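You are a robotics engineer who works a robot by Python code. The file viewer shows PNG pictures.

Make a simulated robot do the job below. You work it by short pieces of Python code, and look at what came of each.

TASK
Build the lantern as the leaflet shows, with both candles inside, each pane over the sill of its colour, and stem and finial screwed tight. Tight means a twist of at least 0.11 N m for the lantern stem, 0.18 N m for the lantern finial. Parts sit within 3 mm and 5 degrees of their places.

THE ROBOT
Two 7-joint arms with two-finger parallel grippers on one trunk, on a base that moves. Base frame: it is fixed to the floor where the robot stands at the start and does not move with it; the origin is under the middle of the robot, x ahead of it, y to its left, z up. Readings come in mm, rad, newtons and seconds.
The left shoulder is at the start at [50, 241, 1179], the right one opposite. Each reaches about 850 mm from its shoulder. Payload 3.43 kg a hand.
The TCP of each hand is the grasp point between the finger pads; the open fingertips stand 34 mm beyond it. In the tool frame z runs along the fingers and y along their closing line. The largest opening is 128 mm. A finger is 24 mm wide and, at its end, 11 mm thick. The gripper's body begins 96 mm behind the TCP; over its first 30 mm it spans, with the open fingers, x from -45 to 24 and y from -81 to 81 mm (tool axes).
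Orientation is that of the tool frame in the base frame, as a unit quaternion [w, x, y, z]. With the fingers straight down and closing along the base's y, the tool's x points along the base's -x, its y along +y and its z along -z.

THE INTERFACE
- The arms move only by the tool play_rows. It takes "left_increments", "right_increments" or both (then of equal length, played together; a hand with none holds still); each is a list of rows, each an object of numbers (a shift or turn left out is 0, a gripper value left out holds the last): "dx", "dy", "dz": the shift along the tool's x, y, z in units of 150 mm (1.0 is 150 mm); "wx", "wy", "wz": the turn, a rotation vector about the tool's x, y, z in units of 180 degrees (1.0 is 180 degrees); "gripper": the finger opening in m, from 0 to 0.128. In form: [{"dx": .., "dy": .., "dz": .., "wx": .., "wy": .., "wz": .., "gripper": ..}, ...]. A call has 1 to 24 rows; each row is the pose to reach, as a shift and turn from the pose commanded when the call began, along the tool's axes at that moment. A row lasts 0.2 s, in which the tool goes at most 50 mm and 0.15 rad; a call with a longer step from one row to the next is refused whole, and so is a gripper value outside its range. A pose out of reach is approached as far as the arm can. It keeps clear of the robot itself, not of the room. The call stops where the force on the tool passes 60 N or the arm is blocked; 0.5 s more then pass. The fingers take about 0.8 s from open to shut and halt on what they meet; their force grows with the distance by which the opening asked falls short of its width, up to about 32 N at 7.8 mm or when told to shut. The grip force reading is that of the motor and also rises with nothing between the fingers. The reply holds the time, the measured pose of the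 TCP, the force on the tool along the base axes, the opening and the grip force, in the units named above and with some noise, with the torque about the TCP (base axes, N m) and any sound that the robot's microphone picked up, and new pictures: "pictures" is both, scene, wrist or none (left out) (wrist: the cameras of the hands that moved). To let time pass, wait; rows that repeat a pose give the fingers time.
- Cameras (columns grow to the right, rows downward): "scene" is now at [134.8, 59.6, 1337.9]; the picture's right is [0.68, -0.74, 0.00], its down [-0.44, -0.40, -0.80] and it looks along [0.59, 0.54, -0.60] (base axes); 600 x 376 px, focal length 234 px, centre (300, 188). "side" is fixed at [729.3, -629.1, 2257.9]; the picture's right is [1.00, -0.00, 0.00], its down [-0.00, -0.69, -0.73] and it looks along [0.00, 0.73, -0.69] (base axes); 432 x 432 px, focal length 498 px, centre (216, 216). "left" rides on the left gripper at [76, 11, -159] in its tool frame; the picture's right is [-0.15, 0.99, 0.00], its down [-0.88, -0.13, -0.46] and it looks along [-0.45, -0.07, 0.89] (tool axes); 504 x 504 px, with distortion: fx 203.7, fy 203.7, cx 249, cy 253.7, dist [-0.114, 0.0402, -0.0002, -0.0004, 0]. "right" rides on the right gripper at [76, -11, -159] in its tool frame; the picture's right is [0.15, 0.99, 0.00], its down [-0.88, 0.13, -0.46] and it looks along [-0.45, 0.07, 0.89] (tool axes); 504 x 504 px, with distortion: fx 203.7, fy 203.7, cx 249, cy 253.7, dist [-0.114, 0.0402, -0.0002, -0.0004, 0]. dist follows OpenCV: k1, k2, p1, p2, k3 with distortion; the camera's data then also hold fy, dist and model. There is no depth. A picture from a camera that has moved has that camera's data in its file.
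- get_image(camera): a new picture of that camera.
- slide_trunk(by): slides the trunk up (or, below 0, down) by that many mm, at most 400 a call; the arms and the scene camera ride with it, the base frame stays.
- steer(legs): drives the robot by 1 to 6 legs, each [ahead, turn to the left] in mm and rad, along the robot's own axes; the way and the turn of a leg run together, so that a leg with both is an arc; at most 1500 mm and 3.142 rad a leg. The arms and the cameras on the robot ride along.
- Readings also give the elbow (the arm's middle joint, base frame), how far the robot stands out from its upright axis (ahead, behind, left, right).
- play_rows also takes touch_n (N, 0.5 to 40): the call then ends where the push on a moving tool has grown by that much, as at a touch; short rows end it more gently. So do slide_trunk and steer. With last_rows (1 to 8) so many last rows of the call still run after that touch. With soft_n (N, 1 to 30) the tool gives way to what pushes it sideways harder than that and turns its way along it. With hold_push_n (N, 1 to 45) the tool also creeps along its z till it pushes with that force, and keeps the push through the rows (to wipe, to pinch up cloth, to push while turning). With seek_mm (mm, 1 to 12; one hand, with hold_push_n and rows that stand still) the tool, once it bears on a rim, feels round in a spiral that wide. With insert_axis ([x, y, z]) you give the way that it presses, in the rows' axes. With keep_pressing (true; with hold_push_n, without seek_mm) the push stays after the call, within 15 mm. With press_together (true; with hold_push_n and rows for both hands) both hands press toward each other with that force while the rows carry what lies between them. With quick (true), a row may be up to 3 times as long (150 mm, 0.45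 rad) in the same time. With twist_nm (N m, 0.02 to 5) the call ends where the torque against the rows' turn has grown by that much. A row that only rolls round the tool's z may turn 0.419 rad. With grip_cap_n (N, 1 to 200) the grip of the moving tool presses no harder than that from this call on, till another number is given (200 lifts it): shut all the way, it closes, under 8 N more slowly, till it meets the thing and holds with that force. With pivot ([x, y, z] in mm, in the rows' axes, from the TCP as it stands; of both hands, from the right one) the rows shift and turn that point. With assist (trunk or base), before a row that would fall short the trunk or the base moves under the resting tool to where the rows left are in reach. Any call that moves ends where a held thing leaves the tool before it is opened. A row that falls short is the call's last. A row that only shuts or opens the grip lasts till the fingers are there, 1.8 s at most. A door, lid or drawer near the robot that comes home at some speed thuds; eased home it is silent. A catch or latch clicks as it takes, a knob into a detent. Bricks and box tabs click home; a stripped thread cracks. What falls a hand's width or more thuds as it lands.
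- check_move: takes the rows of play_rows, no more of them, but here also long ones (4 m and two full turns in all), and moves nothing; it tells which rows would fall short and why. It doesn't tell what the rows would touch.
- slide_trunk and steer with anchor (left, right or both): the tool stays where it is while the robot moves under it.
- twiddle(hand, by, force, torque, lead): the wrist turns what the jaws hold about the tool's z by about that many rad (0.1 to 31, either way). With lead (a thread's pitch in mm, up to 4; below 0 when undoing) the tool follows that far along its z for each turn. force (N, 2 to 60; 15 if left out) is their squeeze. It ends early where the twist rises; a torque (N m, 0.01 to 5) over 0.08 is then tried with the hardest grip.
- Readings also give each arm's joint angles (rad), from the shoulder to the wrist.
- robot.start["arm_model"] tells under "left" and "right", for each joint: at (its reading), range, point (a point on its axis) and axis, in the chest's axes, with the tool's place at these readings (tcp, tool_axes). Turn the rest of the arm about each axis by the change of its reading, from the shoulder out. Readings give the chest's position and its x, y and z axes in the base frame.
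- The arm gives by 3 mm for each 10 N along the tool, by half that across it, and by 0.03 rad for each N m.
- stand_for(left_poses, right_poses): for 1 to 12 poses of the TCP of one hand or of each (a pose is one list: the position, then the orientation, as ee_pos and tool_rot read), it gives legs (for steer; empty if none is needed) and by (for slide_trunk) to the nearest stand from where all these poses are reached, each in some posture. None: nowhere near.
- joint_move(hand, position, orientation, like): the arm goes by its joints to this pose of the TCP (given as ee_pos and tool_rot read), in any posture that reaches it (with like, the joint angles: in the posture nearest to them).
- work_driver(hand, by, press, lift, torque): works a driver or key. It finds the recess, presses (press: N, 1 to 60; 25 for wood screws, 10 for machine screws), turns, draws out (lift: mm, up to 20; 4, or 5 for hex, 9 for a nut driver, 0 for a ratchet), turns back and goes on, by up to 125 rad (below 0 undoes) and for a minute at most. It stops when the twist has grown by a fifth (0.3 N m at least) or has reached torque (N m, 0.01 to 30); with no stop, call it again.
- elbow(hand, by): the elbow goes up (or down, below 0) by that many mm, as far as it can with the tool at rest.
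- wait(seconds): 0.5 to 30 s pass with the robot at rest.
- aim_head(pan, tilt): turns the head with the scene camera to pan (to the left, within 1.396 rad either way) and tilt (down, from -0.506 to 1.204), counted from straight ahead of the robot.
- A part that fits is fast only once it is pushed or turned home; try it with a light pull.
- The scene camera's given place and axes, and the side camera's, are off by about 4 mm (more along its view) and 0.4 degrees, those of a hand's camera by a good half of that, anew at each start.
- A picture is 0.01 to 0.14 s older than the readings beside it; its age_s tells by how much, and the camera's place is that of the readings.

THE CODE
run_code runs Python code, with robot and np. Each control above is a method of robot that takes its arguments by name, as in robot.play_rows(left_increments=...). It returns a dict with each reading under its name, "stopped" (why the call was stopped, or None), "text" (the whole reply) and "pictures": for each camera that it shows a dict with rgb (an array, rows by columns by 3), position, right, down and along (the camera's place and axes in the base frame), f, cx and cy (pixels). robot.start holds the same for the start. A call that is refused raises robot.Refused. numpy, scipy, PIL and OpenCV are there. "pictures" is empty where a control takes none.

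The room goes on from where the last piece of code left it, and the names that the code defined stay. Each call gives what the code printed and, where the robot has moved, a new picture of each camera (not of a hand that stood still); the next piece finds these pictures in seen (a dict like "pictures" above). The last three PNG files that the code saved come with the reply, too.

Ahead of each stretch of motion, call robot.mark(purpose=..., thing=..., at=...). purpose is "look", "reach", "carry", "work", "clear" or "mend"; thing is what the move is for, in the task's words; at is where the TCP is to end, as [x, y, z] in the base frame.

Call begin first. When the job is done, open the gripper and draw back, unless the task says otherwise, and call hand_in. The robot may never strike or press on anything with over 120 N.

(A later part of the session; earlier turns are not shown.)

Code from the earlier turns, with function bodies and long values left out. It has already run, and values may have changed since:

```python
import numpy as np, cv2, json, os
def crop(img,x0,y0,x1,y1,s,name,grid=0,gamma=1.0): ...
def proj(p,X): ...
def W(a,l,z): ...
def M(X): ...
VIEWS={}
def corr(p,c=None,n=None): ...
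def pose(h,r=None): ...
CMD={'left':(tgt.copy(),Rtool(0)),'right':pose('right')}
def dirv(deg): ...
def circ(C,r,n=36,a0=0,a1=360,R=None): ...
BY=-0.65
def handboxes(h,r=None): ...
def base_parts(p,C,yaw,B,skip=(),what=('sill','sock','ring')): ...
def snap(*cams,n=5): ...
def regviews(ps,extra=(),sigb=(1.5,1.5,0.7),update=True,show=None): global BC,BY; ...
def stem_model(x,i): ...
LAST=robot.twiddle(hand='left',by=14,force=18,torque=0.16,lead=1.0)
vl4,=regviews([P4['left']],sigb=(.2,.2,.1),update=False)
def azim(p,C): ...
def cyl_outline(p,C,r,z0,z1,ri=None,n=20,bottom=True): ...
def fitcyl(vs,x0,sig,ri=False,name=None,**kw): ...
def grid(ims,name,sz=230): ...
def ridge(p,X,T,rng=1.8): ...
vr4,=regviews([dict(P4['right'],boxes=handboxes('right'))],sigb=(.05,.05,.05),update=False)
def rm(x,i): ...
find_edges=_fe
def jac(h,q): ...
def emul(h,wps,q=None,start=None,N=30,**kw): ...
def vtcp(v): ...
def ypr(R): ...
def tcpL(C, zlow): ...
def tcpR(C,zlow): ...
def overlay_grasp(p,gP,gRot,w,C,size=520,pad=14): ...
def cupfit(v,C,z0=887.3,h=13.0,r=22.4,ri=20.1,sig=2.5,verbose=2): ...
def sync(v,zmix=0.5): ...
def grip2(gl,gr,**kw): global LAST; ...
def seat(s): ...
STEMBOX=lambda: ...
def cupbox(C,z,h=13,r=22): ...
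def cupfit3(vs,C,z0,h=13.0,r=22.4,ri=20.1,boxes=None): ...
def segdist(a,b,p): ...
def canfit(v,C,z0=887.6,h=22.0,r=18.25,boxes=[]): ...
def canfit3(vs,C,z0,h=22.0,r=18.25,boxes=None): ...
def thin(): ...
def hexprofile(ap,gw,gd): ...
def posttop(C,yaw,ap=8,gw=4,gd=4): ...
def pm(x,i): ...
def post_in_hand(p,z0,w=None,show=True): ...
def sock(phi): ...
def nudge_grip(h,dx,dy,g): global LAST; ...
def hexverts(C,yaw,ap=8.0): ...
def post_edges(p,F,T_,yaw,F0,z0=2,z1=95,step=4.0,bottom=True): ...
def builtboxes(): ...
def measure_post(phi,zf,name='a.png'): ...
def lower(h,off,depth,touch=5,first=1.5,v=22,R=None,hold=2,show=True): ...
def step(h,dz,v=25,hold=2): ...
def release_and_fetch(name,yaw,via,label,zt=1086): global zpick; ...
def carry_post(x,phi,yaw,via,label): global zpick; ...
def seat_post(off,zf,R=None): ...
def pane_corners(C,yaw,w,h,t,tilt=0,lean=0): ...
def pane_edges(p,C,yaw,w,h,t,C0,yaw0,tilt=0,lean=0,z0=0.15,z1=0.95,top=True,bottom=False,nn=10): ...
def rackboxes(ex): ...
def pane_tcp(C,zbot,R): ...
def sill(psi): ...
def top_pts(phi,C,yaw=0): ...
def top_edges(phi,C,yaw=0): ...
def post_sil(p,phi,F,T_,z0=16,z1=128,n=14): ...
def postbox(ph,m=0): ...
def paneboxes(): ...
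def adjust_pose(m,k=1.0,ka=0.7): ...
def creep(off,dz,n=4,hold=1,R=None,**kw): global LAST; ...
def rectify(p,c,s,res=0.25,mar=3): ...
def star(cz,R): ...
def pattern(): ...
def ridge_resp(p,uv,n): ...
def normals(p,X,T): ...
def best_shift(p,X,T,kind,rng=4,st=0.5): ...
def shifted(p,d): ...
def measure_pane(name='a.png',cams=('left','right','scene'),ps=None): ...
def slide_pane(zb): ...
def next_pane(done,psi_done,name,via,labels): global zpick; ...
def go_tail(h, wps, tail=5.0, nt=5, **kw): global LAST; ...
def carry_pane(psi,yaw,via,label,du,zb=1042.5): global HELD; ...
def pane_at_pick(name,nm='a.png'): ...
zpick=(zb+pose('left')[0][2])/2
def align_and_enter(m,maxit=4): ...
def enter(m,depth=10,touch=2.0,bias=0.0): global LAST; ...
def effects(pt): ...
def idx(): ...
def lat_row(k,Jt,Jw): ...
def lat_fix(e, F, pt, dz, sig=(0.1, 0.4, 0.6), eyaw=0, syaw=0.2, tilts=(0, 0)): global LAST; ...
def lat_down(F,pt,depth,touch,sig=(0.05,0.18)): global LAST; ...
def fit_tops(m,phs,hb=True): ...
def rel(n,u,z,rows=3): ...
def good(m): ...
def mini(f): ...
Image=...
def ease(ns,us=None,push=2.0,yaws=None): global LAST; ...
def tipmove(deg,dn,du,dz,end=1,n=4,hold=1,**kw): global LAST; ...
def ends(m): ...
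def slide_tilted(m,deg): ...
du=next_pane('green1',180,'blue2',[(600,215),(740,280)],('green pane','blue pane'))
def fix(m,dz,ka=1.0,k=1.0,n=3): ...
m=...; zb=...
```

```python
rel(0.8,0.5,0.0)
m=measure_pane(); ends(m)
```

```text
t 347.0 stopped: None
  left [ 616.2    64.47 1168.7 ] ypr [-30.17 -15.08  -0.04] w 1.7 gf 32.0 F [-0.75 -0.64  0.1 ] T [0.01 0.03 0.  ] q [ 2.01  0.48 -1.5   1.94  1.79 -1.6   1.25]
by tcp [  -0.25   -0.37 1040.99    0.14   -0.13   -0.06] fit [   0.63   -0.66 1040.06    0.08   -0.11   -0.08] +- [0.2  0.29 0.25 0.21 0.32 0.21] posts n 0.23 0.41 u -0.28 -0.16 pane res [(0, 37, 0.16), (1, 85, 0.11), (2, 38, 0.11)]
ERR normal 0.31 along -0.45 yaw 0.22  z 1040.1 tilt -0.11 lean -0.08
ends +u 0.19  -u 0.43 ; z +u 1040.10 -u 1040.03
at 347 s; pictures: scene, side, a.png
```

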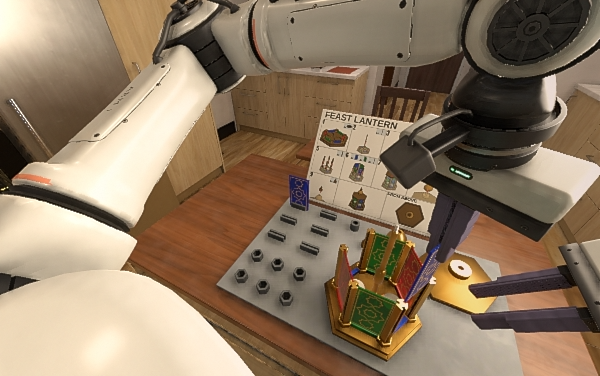

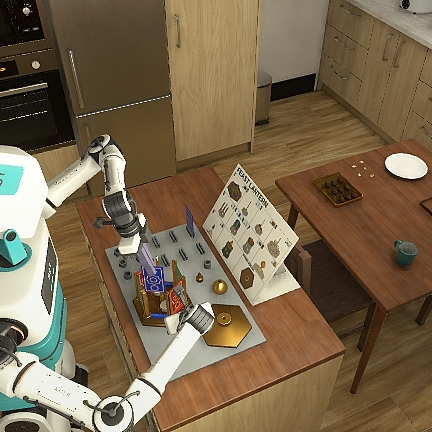

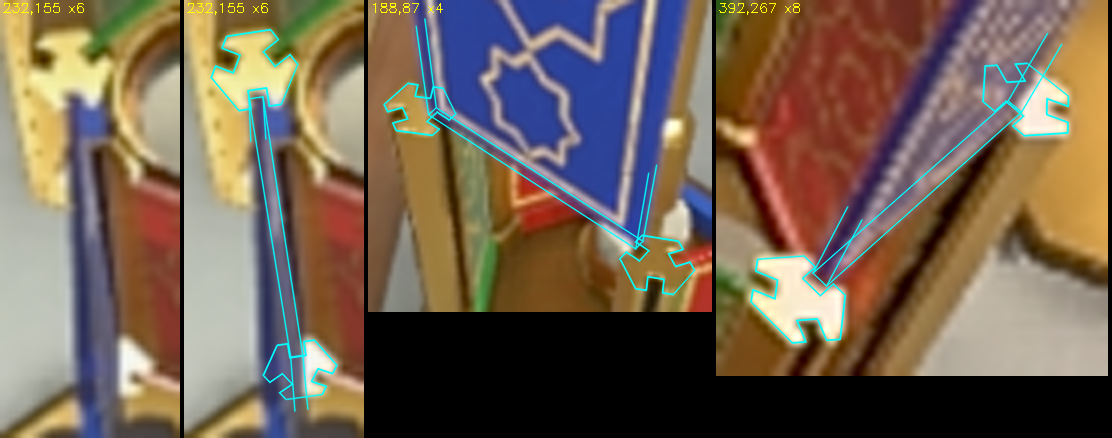

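```python
enter(m,touch=3.5)
zb=887.4+pose('left')[0][2]-zpick
if LAST['stopped'] is None and zb<1032:
    zb=slide_pane(zb)
else:
    m=measure_pane(); ends(m)
```

```text
t 349.4 stopped: None
  left [ 616.2    64.47 1157.4 ] ypr [-30.17 -15.08  -0.04] w 1.7 gf 32.3 F [-0.01  0.45 -0.6 ] T [-0.    0.02 -0.01] q [ 2.    0.48 -1.51  1.96  1.77 -1.58  1.26]
   left_mean force: [-0.29, 0.17, -0.62] | right_mean force: [-0.05, 0.0, 0.05]
pane foot z 1030.0
t 354.8 stopped: stopped in row 21 (left hand): the force on the tool changed by as much as was asked; the commanded pose now lies on the row's line, as far along as the tool got
  left [ 615.7    64.59 1046.3 ] ypr [-30.17 -15.08  -0.04] w 1.7 gf 31.9 F [0.49 0.1  0.3 ] T [-0.01  0.03  0.04] q [ 1.81  0.49 -1.67  2.08  1.51 -1.42  1.37]
   stopped in row 21 (left hand): the force on the tool changed by as much as was asked; the commanded pose now lies on the row's line, as far along as the tool got
pane foot z 918.9
at 355 s; pictures: scene, left, side
```

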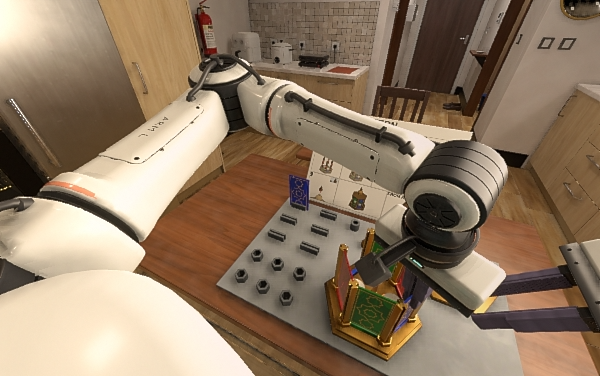

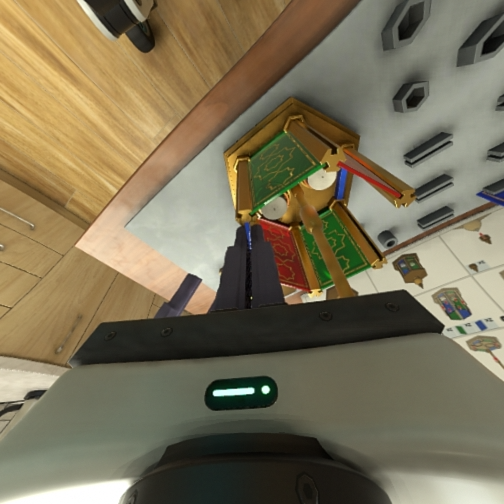

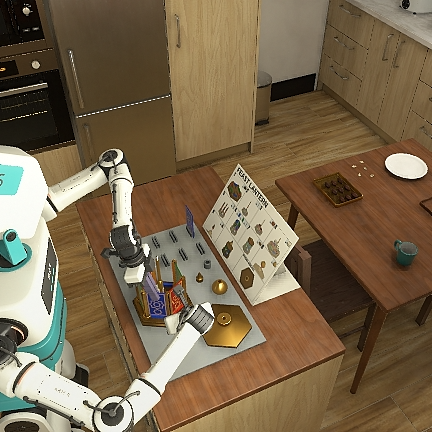

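```python
du=next_pane('blue2',240,'blue1',[(700,45),(775,160)],('blue pane','blue pane'))
print(du,zpick)
```

```text
emul: elbow z 1235 err 0.0
t 359.6 stopped: None
  left [ 874.49  398.71 1014.8 ] ypr [-90.91 -15.2   -0.03] w 21.6 gf 0.1 F [-0.44 -0.23 -0.4 ] T [ 0.02 -0.01  0.01] q [ 1.55  0.98 -1.5   0.97  1.79 -1.54 -1.3 ]
score 18.0 [875.91 390.19  -0.92  -0.02] pane foot minus fingertip centre [-0.3   0.77] tip z 982.9 [-90.89 -15.3   -0.02]
t 360.1 stopped: None
  left [ 874.22  398.83 1014.7 ] ypr [-90.9  -15.26  -0.13] w 1.9 gf 31.8 F [-1.06 -0.61 -0.3 ] T [-0.02  0.07  0.01] q [ 1.55  0.98 -1.5   0.97  1.79 -1.54 -1.3 ]
   left_mean force: [0.02, 0.09, 0.16] | right_mean force: [-0.25, 0.24, -0.22]
0.7659801143291094 1014.75
at 360 s; pictures: scene, left, side, b.png
```

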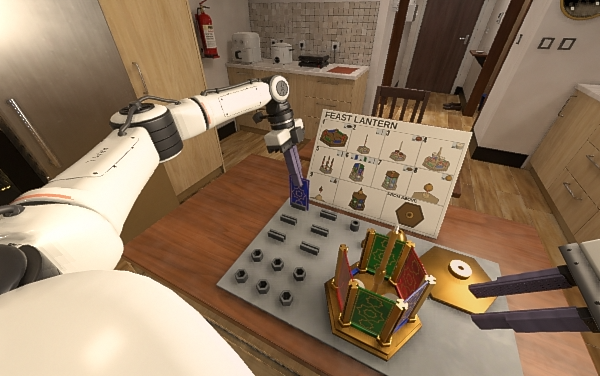

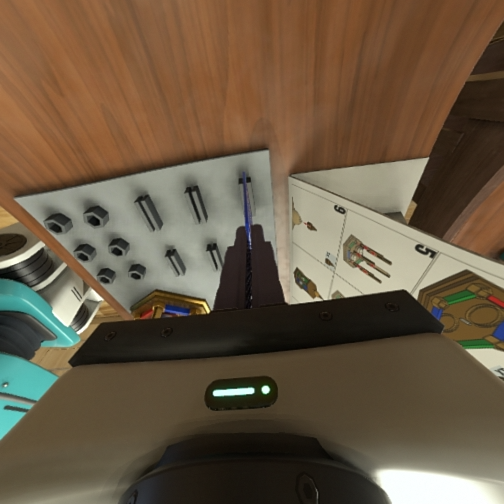

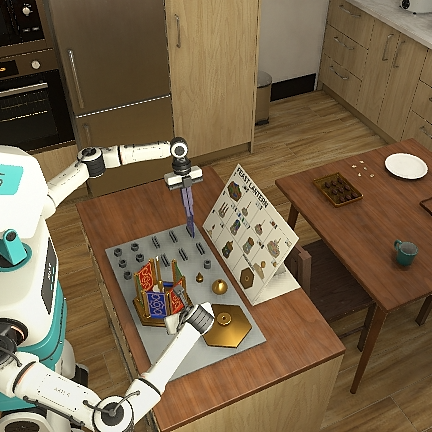

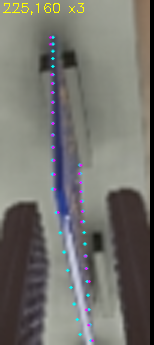

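```python
carry_pane(60,-30,[(835,345,None,0.25),(740,232,None,0.85)],'blue pane',du)
m=measure_pane(); ends(m)
```

```text
emul end [ 1.96  0.85 -1.48  1.99  1.75 -1.66  0.93] err 0.0 j6 -1.78
t 365.0 stopped: None
  left [ 682.63  175.12 1169.1 ] ypr [-30.86 -15.31  -0.05] w 1.8 gf 32.0 F [-0.3  -0.41 -0.7 ] T [ 0.02  0.   -0.03] q [ 1.99  0.85 -1.51  1.98  1.77 -1.64  0.92]
by tcp [  -0.33   -2.6  1041.86   -0.33    0.66    0.2 ] fit [   0.23   -1.61 1040.86   -0.39    0.49    0.36] +- [0.24 0.27 0.2  0.24 0.46 0.26] posts n 0.03 -0.1 u -0.31 -0.11 pane res [(0, 37, 0.09), (1, 38, 0.1), (2, 76, 0.15)]
ERR normal 0.27 along -1.40 yaw -0.49  z 1040.9 tilt 0.49 lean 0.36
ends +u 0.54  -u -0.00 ; z +u 1040.70 -u 1041.02
at 365 s; pictures: scene, left, side, a.png
```

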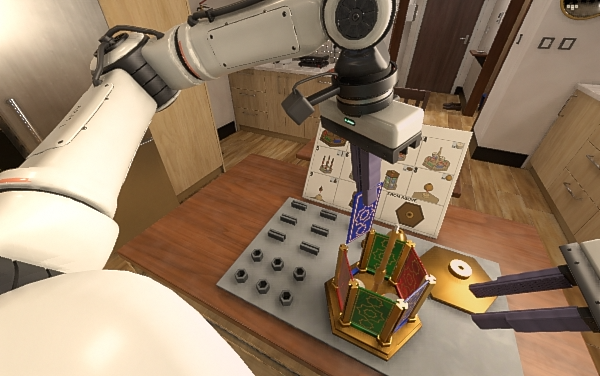

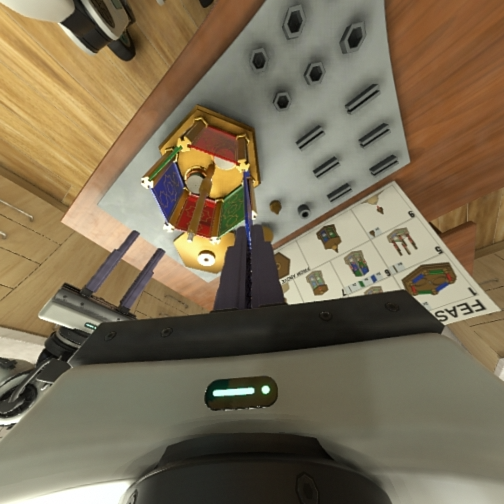

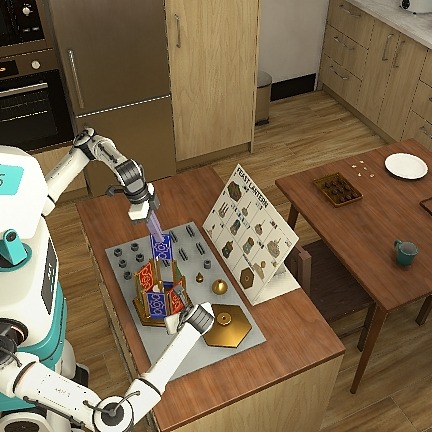

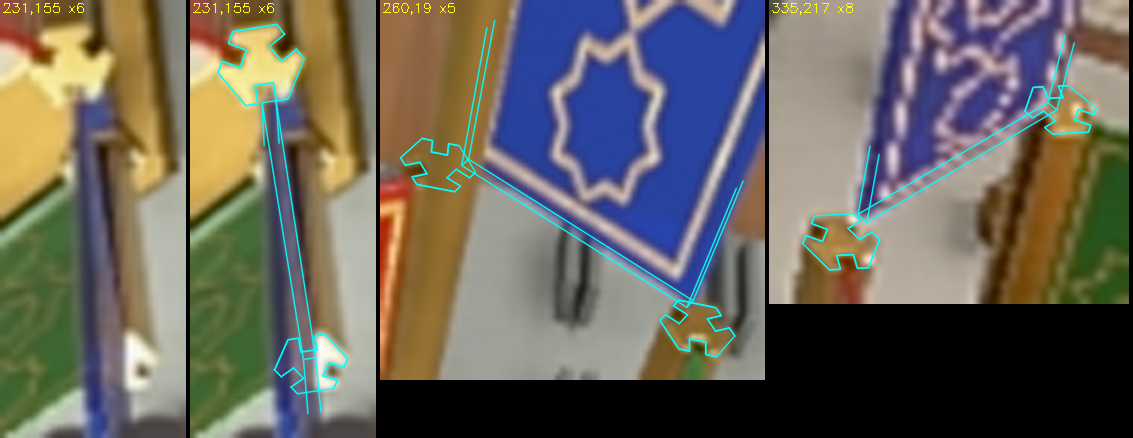

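```python
psi=60
mm=dict(m,off=M(dirv(BY+psi)*0.45+dirv(BY+psi+90)*-1.0)[:2])
fix(mm,-2.2)
m=measure_pane(); ends(m)
```

```text
t 366.0 stopped: None
  left [ 683.18  176.29 1167.5 ] ypr [-30.27 -15.31  -0.13] w 1.8 gf 32.3 F [ 0.45 -0.21 -0.8 ] T [0.03 0.01 0.  ] q [ 1.99  0.85 -1.51  1.99  1.76 -1.64  0.93]
by tcp [  -0.42   -1.61 1039.95    0.12    0.44    0.31] fit [  -0.27   -0.95 1038.78    0.11    0.26    0.36] +- [0.24 0.27 0.2  0.24 0.45 0.27] posts n -0.08 -0.03 u -0.35 -0.11 pane res [(0, 37, 0.15), (1, 37, 0.1), (2, 77, 0.15)]
ERR normal -0.22 along -0.72 yaw 0.15  z 1038.8 tilt 0.26 lean 0.36
ends +u -0.30  -u -0.13 ; z +u 1038.69 -u 1038.86
at 366 s; pictures: scene, side, a.png
```

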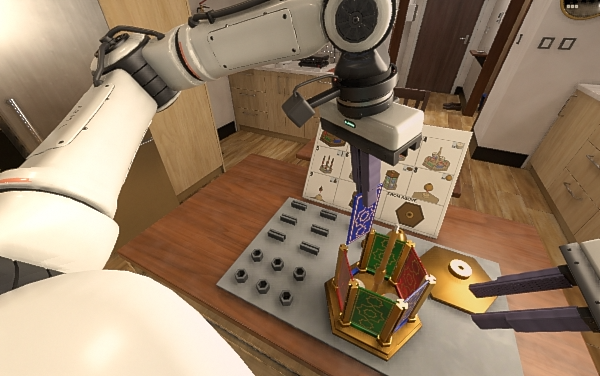

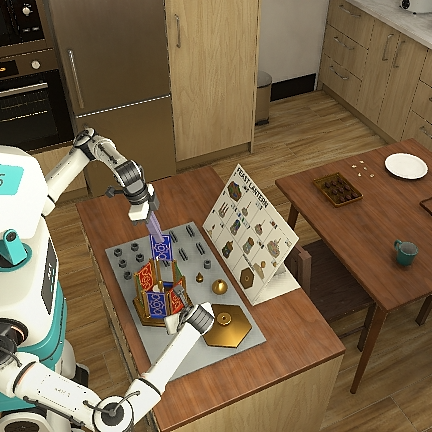

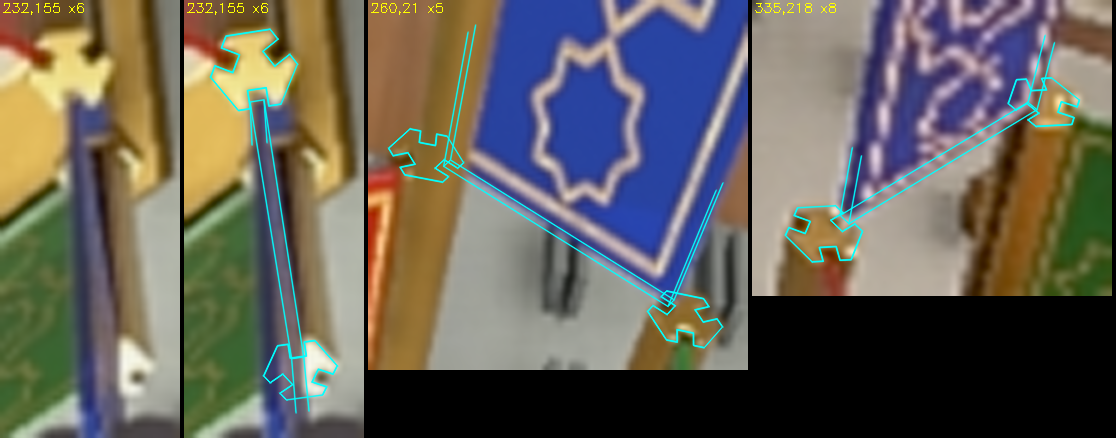

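```python
enter(m,touch=3.5)
zb=887.4+pose('left')[0][2]-zpick
if LAST['stopped'] is None and zb<1032:
    zb=slide_pane(zb)
else:
    m=measure_pane(); ends(m)
```

```text
t 368.0 stopped: None
  left [ 681.09  176.06 1157.  ] ypr [-30.27 -15.31  -0.13] w 1.8 gf 31.8 F [ 0.37 -0.39 -0.9 ] T [-0.    0.01  0.01] q [ 1.98  0.86 -1.54  2.01  1.75 -1.61  0.94]
   left_mean force: [0.04, 0.06, -0.42] | right_mean force: [0.03, 0.07, 0.11]
pane foot z 1029.6
t 373.4 stopped: stopped in row 21 (left hand): the force on the tool changed by as much as was asked; the commanded pose now lies on the row's line, as far along as the tool got
  left [ 680.31  174.88 1046.4 ] ypr [-30.29 -15.3   -0.01] w 1.8 gf 31.7 F [ 1.03 -0.15 -0.4 ] T [ 0.01 -0.    0.  ] q [ 1.78  0.91 -1.67  2.14  1.49 -1.42  1.01]
   stopped in row 21 (left hand): the force on the tool changed by as much as was asked; the commanded pose now lies on the row's line, as far along as the tool got
pane foot z 919.1
at 373 s; pictures: scene, left, side
```

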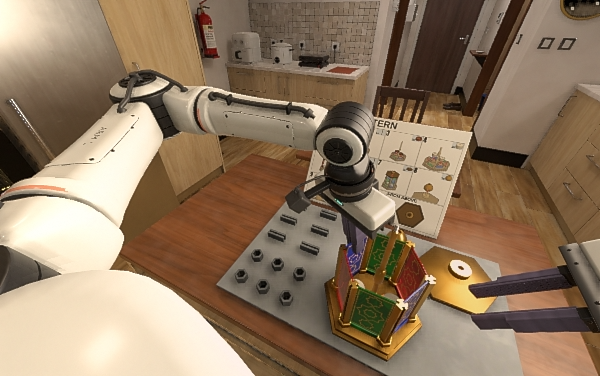

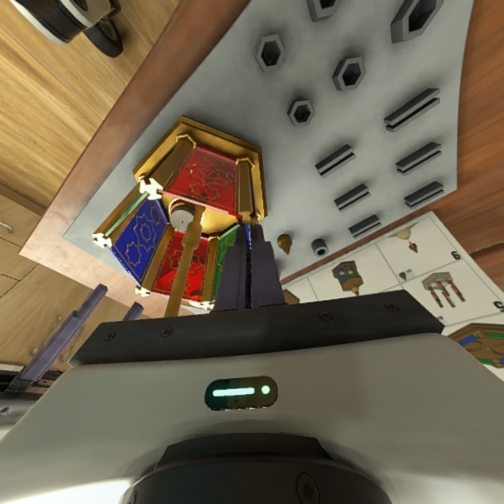

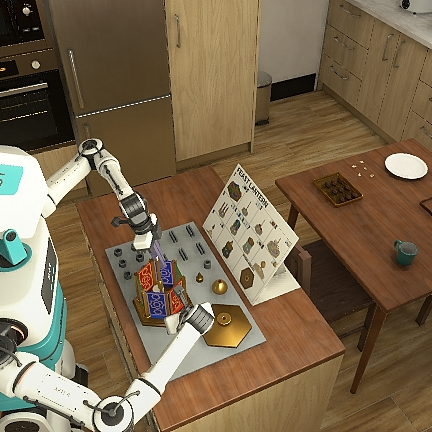

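```python
print({k:(type(v).__name__, M(v['position']).round() if isinstance(v,dict) else None) for k,v in VIEWS.items()})
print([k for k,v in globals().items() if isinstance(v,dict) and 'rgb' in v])
for k,v in list(globals().items()):
    if isinstance(v,dict) and 'rgb' in v:
        print(k,v.get('cam'),M(v['position']).round(),M(v['along']).round(2), proj(v,W(803.5,-49,915)[None]).round())
sc,sd,rt,lf=snap('scene','side','right','left')
crop(rt['rgb'],0,0,504,504,2,'a.png')
```

```text
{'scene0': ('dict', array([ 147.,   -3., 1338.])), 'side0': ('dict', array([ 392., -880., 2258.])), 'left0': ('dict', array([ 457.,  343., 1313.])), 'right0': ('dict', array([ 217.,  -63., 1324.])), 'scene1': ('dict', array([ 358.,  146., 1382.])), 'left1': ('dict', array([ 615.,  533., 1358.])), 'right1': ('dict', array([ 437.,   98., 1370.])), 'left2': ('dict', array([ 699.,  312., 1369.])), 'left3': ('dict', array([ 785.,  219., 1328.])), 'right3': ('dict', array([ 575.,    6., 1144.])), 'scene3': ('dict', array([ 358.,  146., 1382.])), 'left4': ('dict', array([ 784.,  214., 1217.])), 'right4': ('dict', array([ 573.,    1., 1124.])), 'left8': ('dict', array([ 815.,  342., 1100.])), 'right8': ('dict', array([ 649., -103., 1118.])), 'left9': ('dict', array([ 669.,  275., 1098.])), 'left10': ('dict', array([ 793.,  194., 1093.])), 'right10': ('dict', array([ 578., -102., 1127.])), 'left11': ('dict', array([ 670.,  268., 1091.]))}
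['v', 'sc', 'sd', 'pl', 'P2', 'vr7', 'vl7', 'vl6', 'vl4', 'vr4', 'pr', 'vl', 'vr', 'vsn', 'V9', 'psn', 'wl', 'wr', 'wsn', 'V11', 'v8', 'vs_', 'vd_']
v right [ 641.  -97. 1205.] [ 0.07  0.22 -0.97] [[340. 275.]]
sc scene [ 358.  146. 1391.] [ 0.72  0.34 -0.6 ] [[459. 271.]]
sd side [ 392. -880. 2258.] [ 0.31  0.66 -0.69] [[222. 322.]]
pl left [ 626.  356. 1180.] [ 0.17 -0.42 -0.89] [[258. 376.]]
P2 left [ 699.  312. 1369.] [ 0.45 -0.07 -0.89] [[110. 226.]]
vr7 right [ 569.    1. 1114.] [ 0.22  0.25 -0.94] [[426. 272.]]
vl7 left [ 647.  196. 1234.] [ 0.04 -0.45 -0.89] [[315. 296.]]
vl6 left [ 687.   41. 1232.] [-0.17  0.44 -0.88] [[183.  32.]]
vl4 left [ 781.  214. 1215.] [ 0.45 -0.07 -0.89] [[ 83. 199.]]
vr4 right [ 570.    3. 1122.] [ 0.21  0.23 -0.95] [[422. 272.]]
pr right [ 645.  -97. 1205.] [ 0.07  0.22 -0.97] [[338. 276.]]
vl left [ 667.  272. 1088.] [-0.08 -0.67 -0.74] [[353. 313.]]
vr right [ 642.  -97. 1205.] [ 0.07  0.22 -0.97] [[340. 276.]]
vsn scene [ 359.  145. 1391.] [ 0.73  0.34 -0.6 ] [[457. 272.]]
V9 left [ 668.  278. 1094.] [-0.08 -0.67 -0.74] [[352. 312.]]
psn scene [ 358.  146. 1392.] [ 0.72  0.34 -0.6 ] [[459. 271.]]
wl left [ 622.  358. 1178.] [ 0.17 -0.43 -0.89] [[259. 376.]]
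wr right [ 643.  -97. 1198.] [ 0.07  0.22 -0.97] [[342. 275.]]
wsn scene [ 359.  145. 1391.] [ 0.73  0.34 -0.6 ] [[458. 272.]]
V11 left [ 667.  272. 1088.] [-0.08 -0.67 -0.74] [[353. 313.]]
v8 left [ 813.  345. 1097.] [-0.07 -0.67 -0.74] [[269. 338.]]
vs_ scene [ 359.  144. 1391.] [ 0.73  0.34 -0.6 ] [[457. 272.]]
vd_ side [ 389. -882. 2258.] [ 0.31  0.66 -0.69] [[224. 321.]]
at 373 s; pictures: a.png
```

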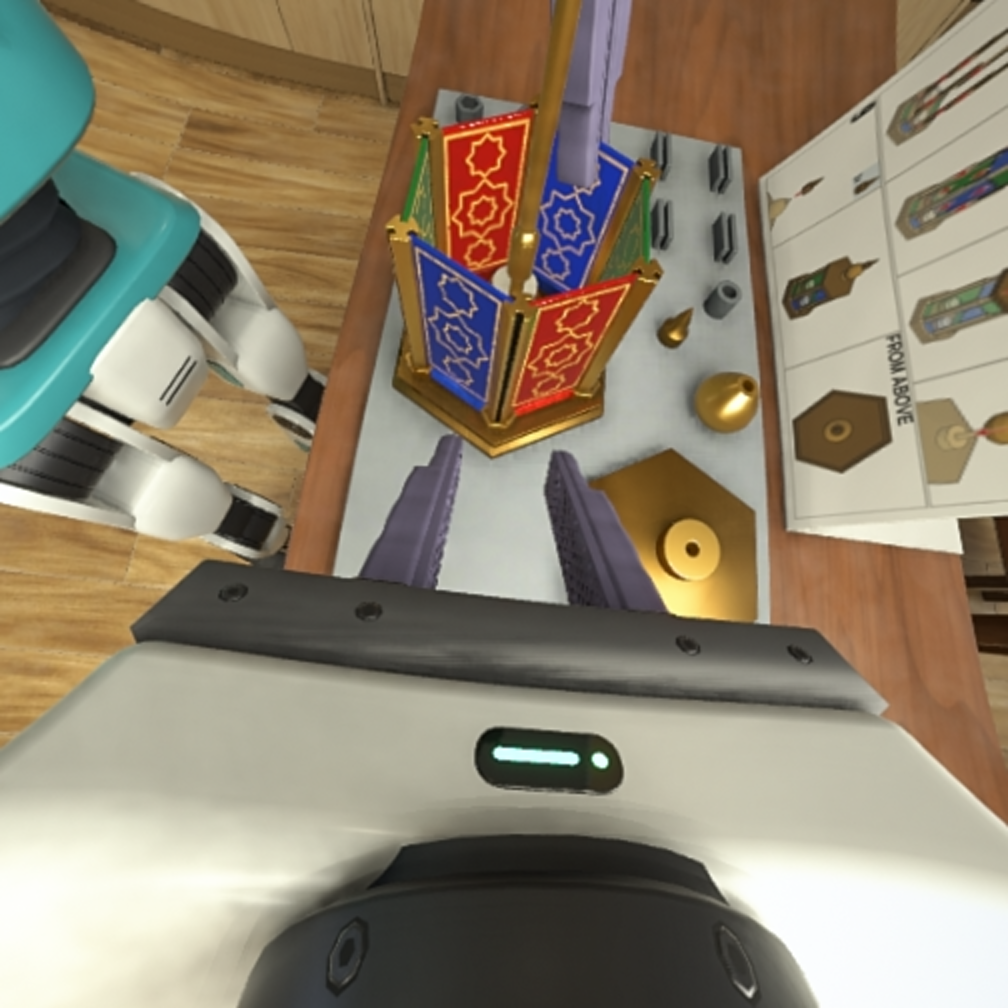

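```python
def zoom(v,C,rad,size=500,gamma=0.9):
    uv=proj(v,np.array([C]))[0]
    d=np.linalg.norm(C-v['position'])
    e=proj(v,np.array([C+v['right']*rad,C-v['right']*rad,C+v['down']*rad,C-v['down']*rad]))
    r=max(6,int(np.abs(e-uv).max()))
    H,W_=v['rgb'].shape[:2]
    x0,y0,x1,y1=max(0,int(uv[0]-r)),max(0,int(uv[1]-r)),min(W_,int(uv[0]+r)),min(H,int(uv[1]+r))
    a=(np.clip(v['rgb'][y0:y1,x0:x1]/255.,0,1)**gamma*255).astype(np.uint8)
    s=size/(2*r)
    im=Image.new('RGB',(size,size)); im.paste(Image.fromarray(a).resize((int((x1-x0)*s),int((y1-y0)*s)),Image.BICUBIC),(0,0))
    return np.array(im)
def sheet(ims,name,cols=3):
    while len(ims)%cols: ims=ims+[np.zeros_like(ims[0])]
    Image.fromarray(np.vstack([np.hstack(ims[i:i+cols]) for i in range(0,len(ims),cols)])).save(name)
C=W(803.5,-49,915)
sheet([zoom(v,C,95) for v in [corr(rt),vr4,corr(VIEWS['right10']),corr(VIEWS['right8']),vl4,corr(sc)]],'a.png')
```

```text
at 373 s; pictures: a.png
```

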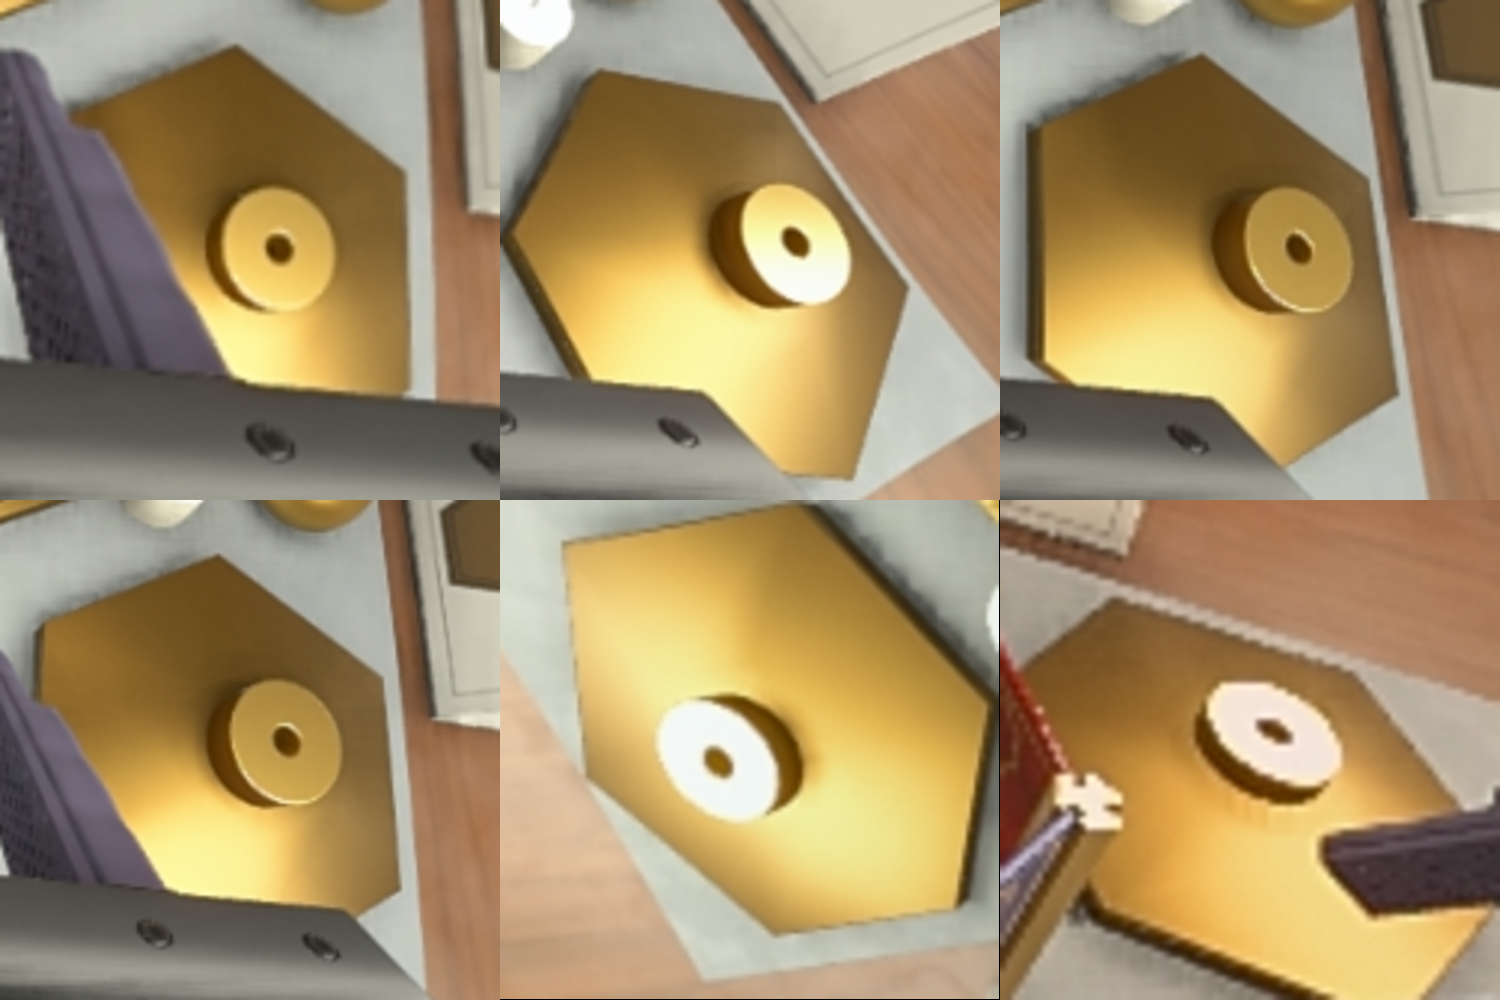

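```python
import cv2
TL,TR,BL_,BR_=W(1091,410,1142.6),W(1084.3,-25.7,1138.7),W(938,415.6,886),W(929.3,-14.7,886)
def rect(v,u0=0,u1=1,v0=0,v1=1,Wd=1300):
    Hd=int(Wd*(v1-v0)*298/((u1-u0)*433))
    uu,vv=np.meshgrid(np.linspace(u0,u1,Wd),np.linspace(v0,v1,Hd))
    X=(TL*(1-uu[...,None])+TR*uu[...,None])*(1-vv[...,None])+(BL_*(1-uu[...,None])+BR_*uu[...,None])*vv[...,None]
    uv=proj(v,X.reshape(-1,3)).reshape(Hd,Wd,2).astype(np.float32)
    return np.clip(cv2.remap(v['rgb'].astype(np.float32),uv[...,0],uv[...,1],cv2.INTER_CUBIC),0,255).astype(np.uint8)
Image.fromarray(rect(vl4,-0.02,1.02,0,1.02,1500)).save('a.png')
Image.fromarray(rect(corr(VIEWS['left10']),-0.02,1.02,0,1.02,1500)).save('b.png')
```

```text
at 373 s; pictures: a.png, b.png
```

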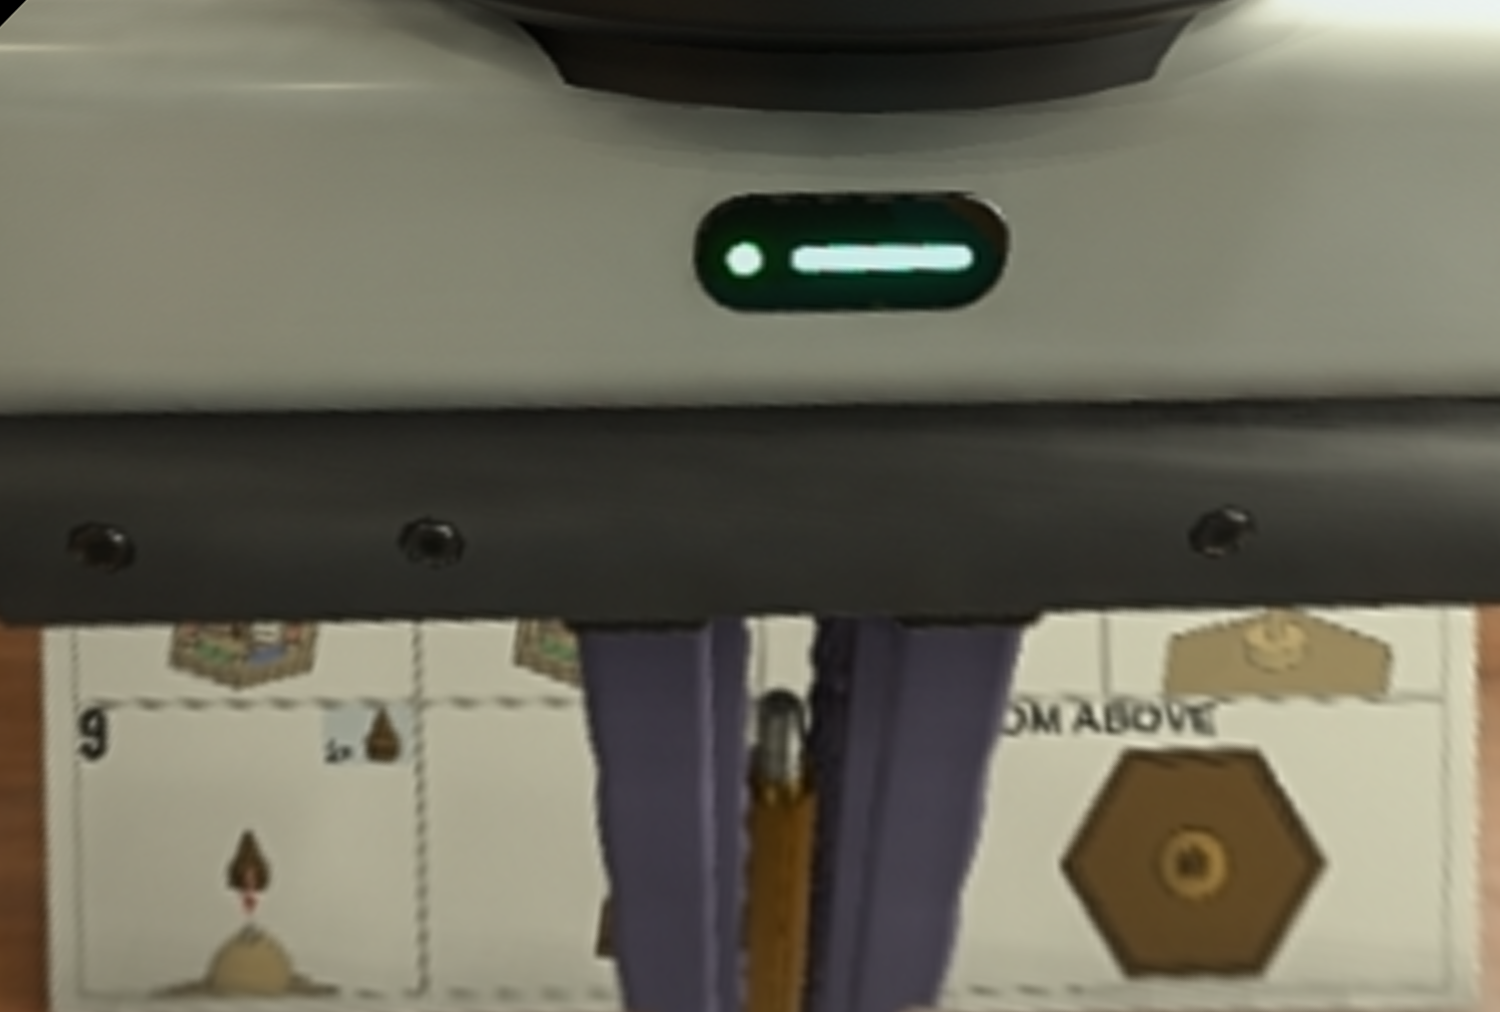

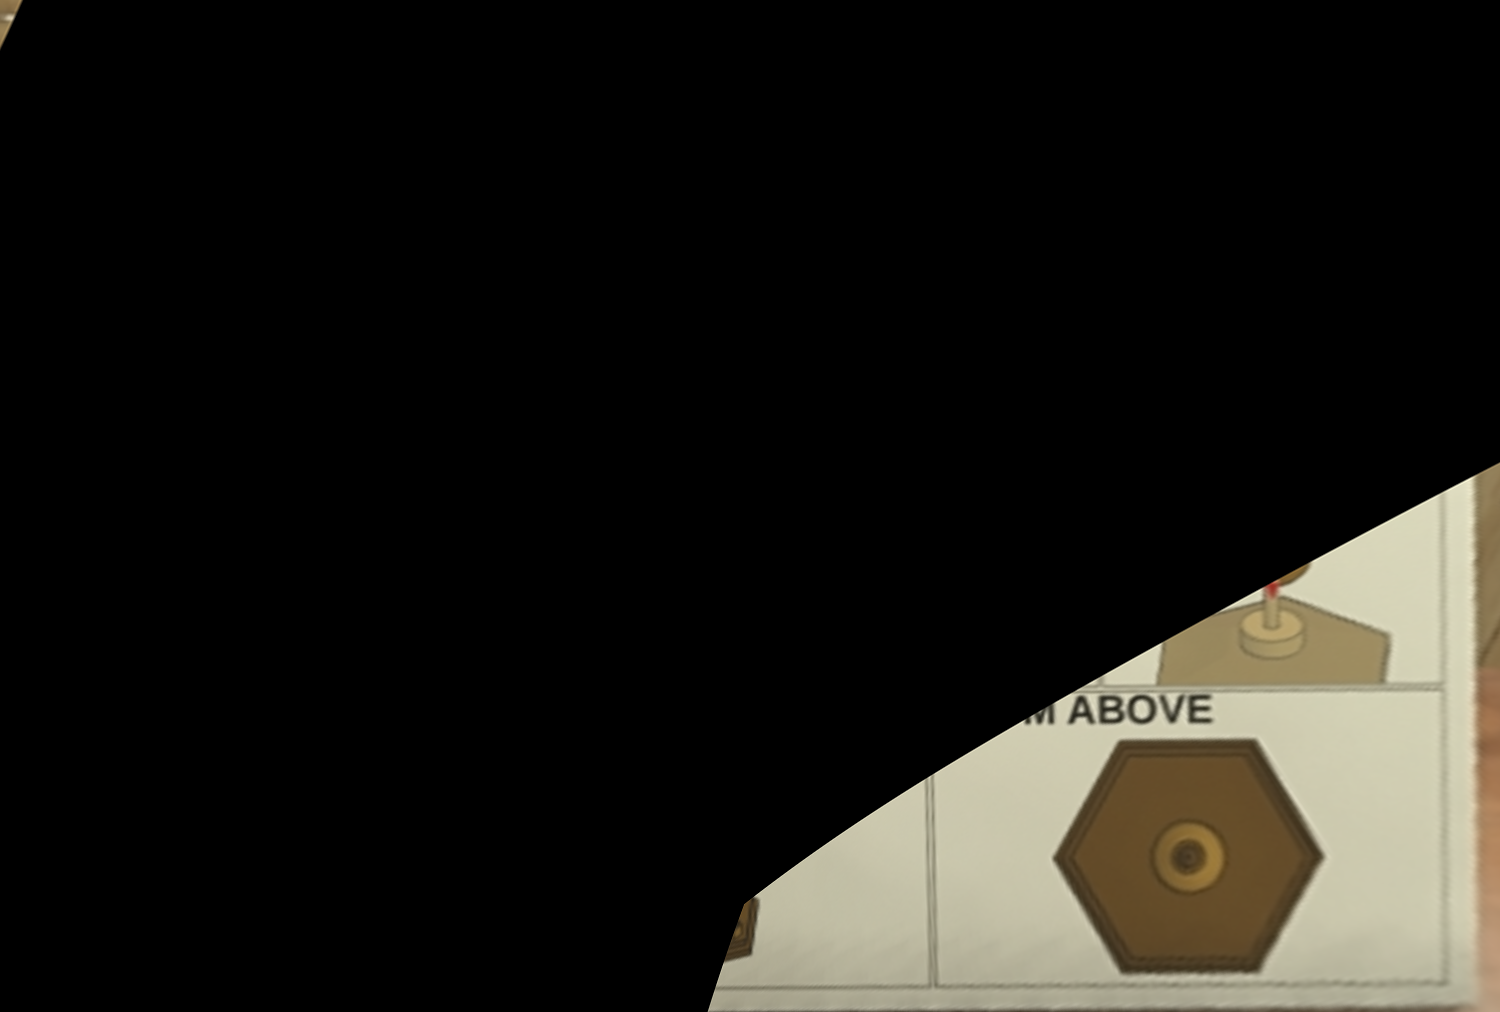

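```python
mini(circ); mini(regviews); mini(shifted); mini(handboxes); mini(emul); mini(find_edges)
```

```text
circ (C, r, n=36, a0=0, a1=360, R=None) : np .radians np .linspace a0, a1 n, a1 a0 - 360 < ('endpoint',) CALL4 CALL1 =>('an', 'R'); pop_jump_if_not_none46 np .array A L Z build_list3 CALL1 .T jump_forward1 R =>R; C, r np .outer np .cos an CALL1 R None None build_slice2 0 build_tuple2 [] CALL2 np .outer np .sin an CALL1 R None None build_slice2 1 build_tuple2 [] CALL2 + * + np .outer np .sin an CALL1 R None None build_slice2 0 build_tuple2 [] CALL2 unary_negative np .outer np .cos an CALL1 R None None build_slice2 1 build_tuple2 [] CALL2 + build_tuple2 return_value 

regviews (ps, extra=(), sigb=(1.5, 1.5, 0.7), update=True, show=None) : ps get_iter p swap2 build_list0 swap2 get_iter for_iter14 =>p; corr p CALL1 list_append2 jump_backward16 end_for swap2 =>p; =>vs; vs get_iter for_iter52 =>v; list v .get 'boxes' build_list0 CALL2 CALL1 EXTRA + list extra CALL1 + v 'boxes' =>None; jump_backward54 end_for vs build_tuple1 <code object <lambda> at 0x7ff5bc74b6d0, file "code29", line 70> make_function set_function_attribute8 =>cam; vs build_tuple1 <code object <lambda> at 0x7ff5bc74b800, file "code29", line 71> make_function set_function_attribute8 =>md; edgefit vs md list M BC CALL1 None 2 binary_slice CALL1 BY build_list1 + 0 build_list1 6 * len vs CALL1 * + list sigb CALL1 build_list0 (0.9, 0.9, 0.9, 1.5, 1.5, 1.5) list_extend1 len vs CALL1 * + (2.0, 1.3, 1.0) cam 3 ('rngs', 'camfn', 'verbose') CALL7 unpack_sequence2 =>('x', 'E'); print '  view shifts' range len vs CALL1 CALL1 get_iter i swap2 build_list0 swap2 get_iter for_iter48 =>('i', 'x'); 3 6 i * + 9 6 i * + binary_slice .round 1 CALL1 .tolist CALL0 list_append2 jump_backward50 end_for swap2 =>i; CALL2 range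 len vs CALL1 CALL1 get_iter i swap2 build_list0 swap2 get_iter for_iter10 =>('i', 'cam'); x, i CALL2 list_append2 jump_backward12 end_for =>out; =>i; zip out, ps CALL2 get_iter for_iter35 unpack_sequence2 =>('o', 'p'); list p .get 'boxes' build_list0 CALL2 CALL1 o 'boxes' =>None; jump_backward37 end_for show to_bool pop_jump_if_false71 montage range len vs CALL1 CALL1 get_iter i swap2 build_list0 swap2 get_iter for_iter29 =>i; showpts out, i [] md x, i CALL2 0 [] E, i [] 5 520 ('pad', 'size') CALL5 list_append2 jump_backward31 end_for swap2 =>i; show CALL2 update to_bool pop_jump_if_false24 W x 0 [] x 1 [] 0 CALL3 =>BC; x 2 [] =>BY; out return_value swap2 swap2 =>p; reraise0 swap2 swap2 =>i; reraise0 swap2 swap2 =>i; reraise0 swap2 swap2 =>i; reraise0 

shifted (p, d) : dict p CALL1 =>('q', 'p'); 'cx' [] d 0 [] + q 'cx' =>None; p 'cy' [] d 1 [] + q 'cy' =>None; q return_value 

handboxes (h, r=None) : r copy1 to_bool pop_jump_if_true6 LAST =>r; pose h, r CALL2 unpack_sequence2 =>('P', 'R'); r, h '_grip_width' + [] 2 / =>w; build_list0 =>o; (1, -1) get_iter for_iter149 =>sg; o .append P, R np .array 0 sg, w 6.5 + * 17 build_list3 CALL1 @ + R np .array build_list0 (13.5, 7.5, 18.5) list_extend1 CALL1 build_tuple3 CALL1 o .append P, R np .array 0 sg, w 10 + * -48 build_list3 CALL1 @ + R np .array build_list0 (14, 11, 50) list_extend1 CALL1 build_tuple3 CALL1 jump_backward151 end_for o .append P, R np .array build_list0 (-10, 0, -135) list_extend1 CALL1 @ + R np .array build_list0 (37, 84, 41) list_extend1 CALL1 build_tuple3 CALL1 o .append P, R np .array build_list0 (0, 0, -230) list_extend1 CALL1 @ + R np .array build_list0 (55, 55, 60) list_extend1 CALL1 build_tuple3 CALL1 o return_value 

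emul (h, wps, q=None, start=None, N=30, **kw) : chest CALL0 unpack_sequence2 =>('c', 'Rc'); np .array q pop_jump_if_not_none12 LAST h '_joint angles' + [] jump_forward1 q float CALL2 =>q; np .array AM h [] 'range' [] CALL1 =>rng; CMD h [] =>sv; start pop_jump_if_none9 start CMD h =>None; mkpath h, wps build_tuple2 build_map0 kw dict_merge1 CALL1 unpack_sequence2 =>('f', 'dur'); sv CMD h =>None; build_list0 =>out; np .linspace 0 1 N 1 + CALL3 1 None binary_slice get_iter extended_arg1 for_iter507 =>u; f u CALL1 unpack_sequence3 =>('P', 'R'); =>_; Rc .T P, c - @ =>Pl; Rc .T R @ =>Rl; range 12 CALL1 get_iter extended_arg1 for_iter327 =>it; jac h, q CALL2 unpack_sequence4 =>p; =>Q; =>pts; =>J; np .concatenate Pl p - 1000 / Rot .from_matrix Rl Q .T @ CALL1 .as_rotvec CALL0 build_list2 CALL1 =>e; np .ones 7 CALL1 =>free; range 3 CALL1 get_iter for_iter156 =>k; J free * =>Jf; Jf .T np .linalg .solve Jf Jf .T @ 1e-05 np .eye 6 CALL1 * + e CALL2 @ =>dq; q dq + rng None None build_slice2 1 build_tuple2 [] > q dq + rng None None build_slice2 0 build_tuple2 [] < | free 0 > & =>bad; bad .any CALL0 to_bool pop_jump_if_true2 jump_forward9 0 free bad =>None; jump_backward158 end_for np .clip q dq + rng None None build_slice2 0 build_tuple2 [] rng None None build_slice2 1 build_tuple2 [] CALL3 =>q; extended_arg1 jump_backward330 end_for jac h, q CALL2 unpack_sequence4 =>p; =>Q; =>pts; =>J; out .append q .copy CALL0 M c, Rc pts 3 [] @ + CALL1 M c, Rc pts 5 [] @ + CALL1 np .linalg .norm Pl p - CALL1 build_tuple4 CALL1 extended_arg1 jump_backward510 end_for out return_value 

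find_edges (p, X, T, rng=2.5, chroma=False) : proj p, X CALL2 =>uv; proj p, X T 0.5 * + CALL2 proj p, X T 0.5 * - CALL2 - =>('t', 't'); np .linalg .norm t 1 True ('axis', 'keepdims') CALL3 1e-09 + /= =>t; np .stack t None None build_slice2 1 build_tuple2 [] unary_negative t None None build_slice2 0 build_tuple2 [] build_list2 1 CALL2 =>n; np .arange rng unary_negative 0.5 - rng 0.51 + 0.125 CALL3 =>ss; p 'rgb' [] =>img; np .mean (-0.7, 0, 0.7) get_iter o swap2 build_list0 swap2 get_iter for_iter64 =>o; samp img, uv None None build_slice2 None None None build_slice2 build_tuple3 [] n None None build_slice2 None None None build_slice2 build_tuple3 [] ss None None None build_slice2 None build_tuple3 [] * + t None None build_slice2 None None None build_slice2 build_tuple3 [] o * + CALL2 list_append2 jump_backward66 end_for swap2 =>o; 0 CALL2 =>prof; np .linalg .norm prof None None build_slice2 8 None build_slice2 build_tuple2 [] prof None None build_slice2 None -8 build_slice2 build_tuple2 [] - 2 ('axis',) CALL2 =>('g', 'ss'); 4 -4 binary_slice =>s2; np .argmax g np .exp -0.5 s2 1.2 rng * / 2 ** * CALL1 * 1 CALL2 =>i; range 6 CALL1 get_iter for_iter139 =>_; np .arange len i CALL1 CALL1 =>ar; g ar np .minimum i 1 + len s2 CALL1 1 - CALL2 build_tuple2 [] g ar i build_tuple2 [] > =>up; g ar np .maximum i 1 - 0 CALL2 build_tuple2 [] g ar i build_tuple2 [] > =>dn; i up 1 * + dn up unary_invert & 1 * - =>i; jump_backward141 end_for i 0 > i len s2 CALL1 1 - < & =>ok; g np .arange len i CALL1 CALL1 i build_tuple2 [] =>gi; img .shape None 2 binary_slice unpack_sequence2 =>H; =>Wd; ok uv None None build_slice2 0 build_tuple2 [] 2 > uv None None build_slice2 0 build_tuple2 [] Wd 2 - < & uv None None build_slice2 1 build_tuple2 [] 2 > & uv None None build_slice2 1 build_tuple2 [] H 2 -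 < & gi 6 > & &= =>ok; uv, n s2, i [] None None build_slice2 None build_tuple2 [] * + n ok np .minimum gi 25 / 1 CALL2 * build_tuple3 return_value swap2 swap2 =>o; reraise0
at 373 s; pictures: none, as the robot has not moved
```

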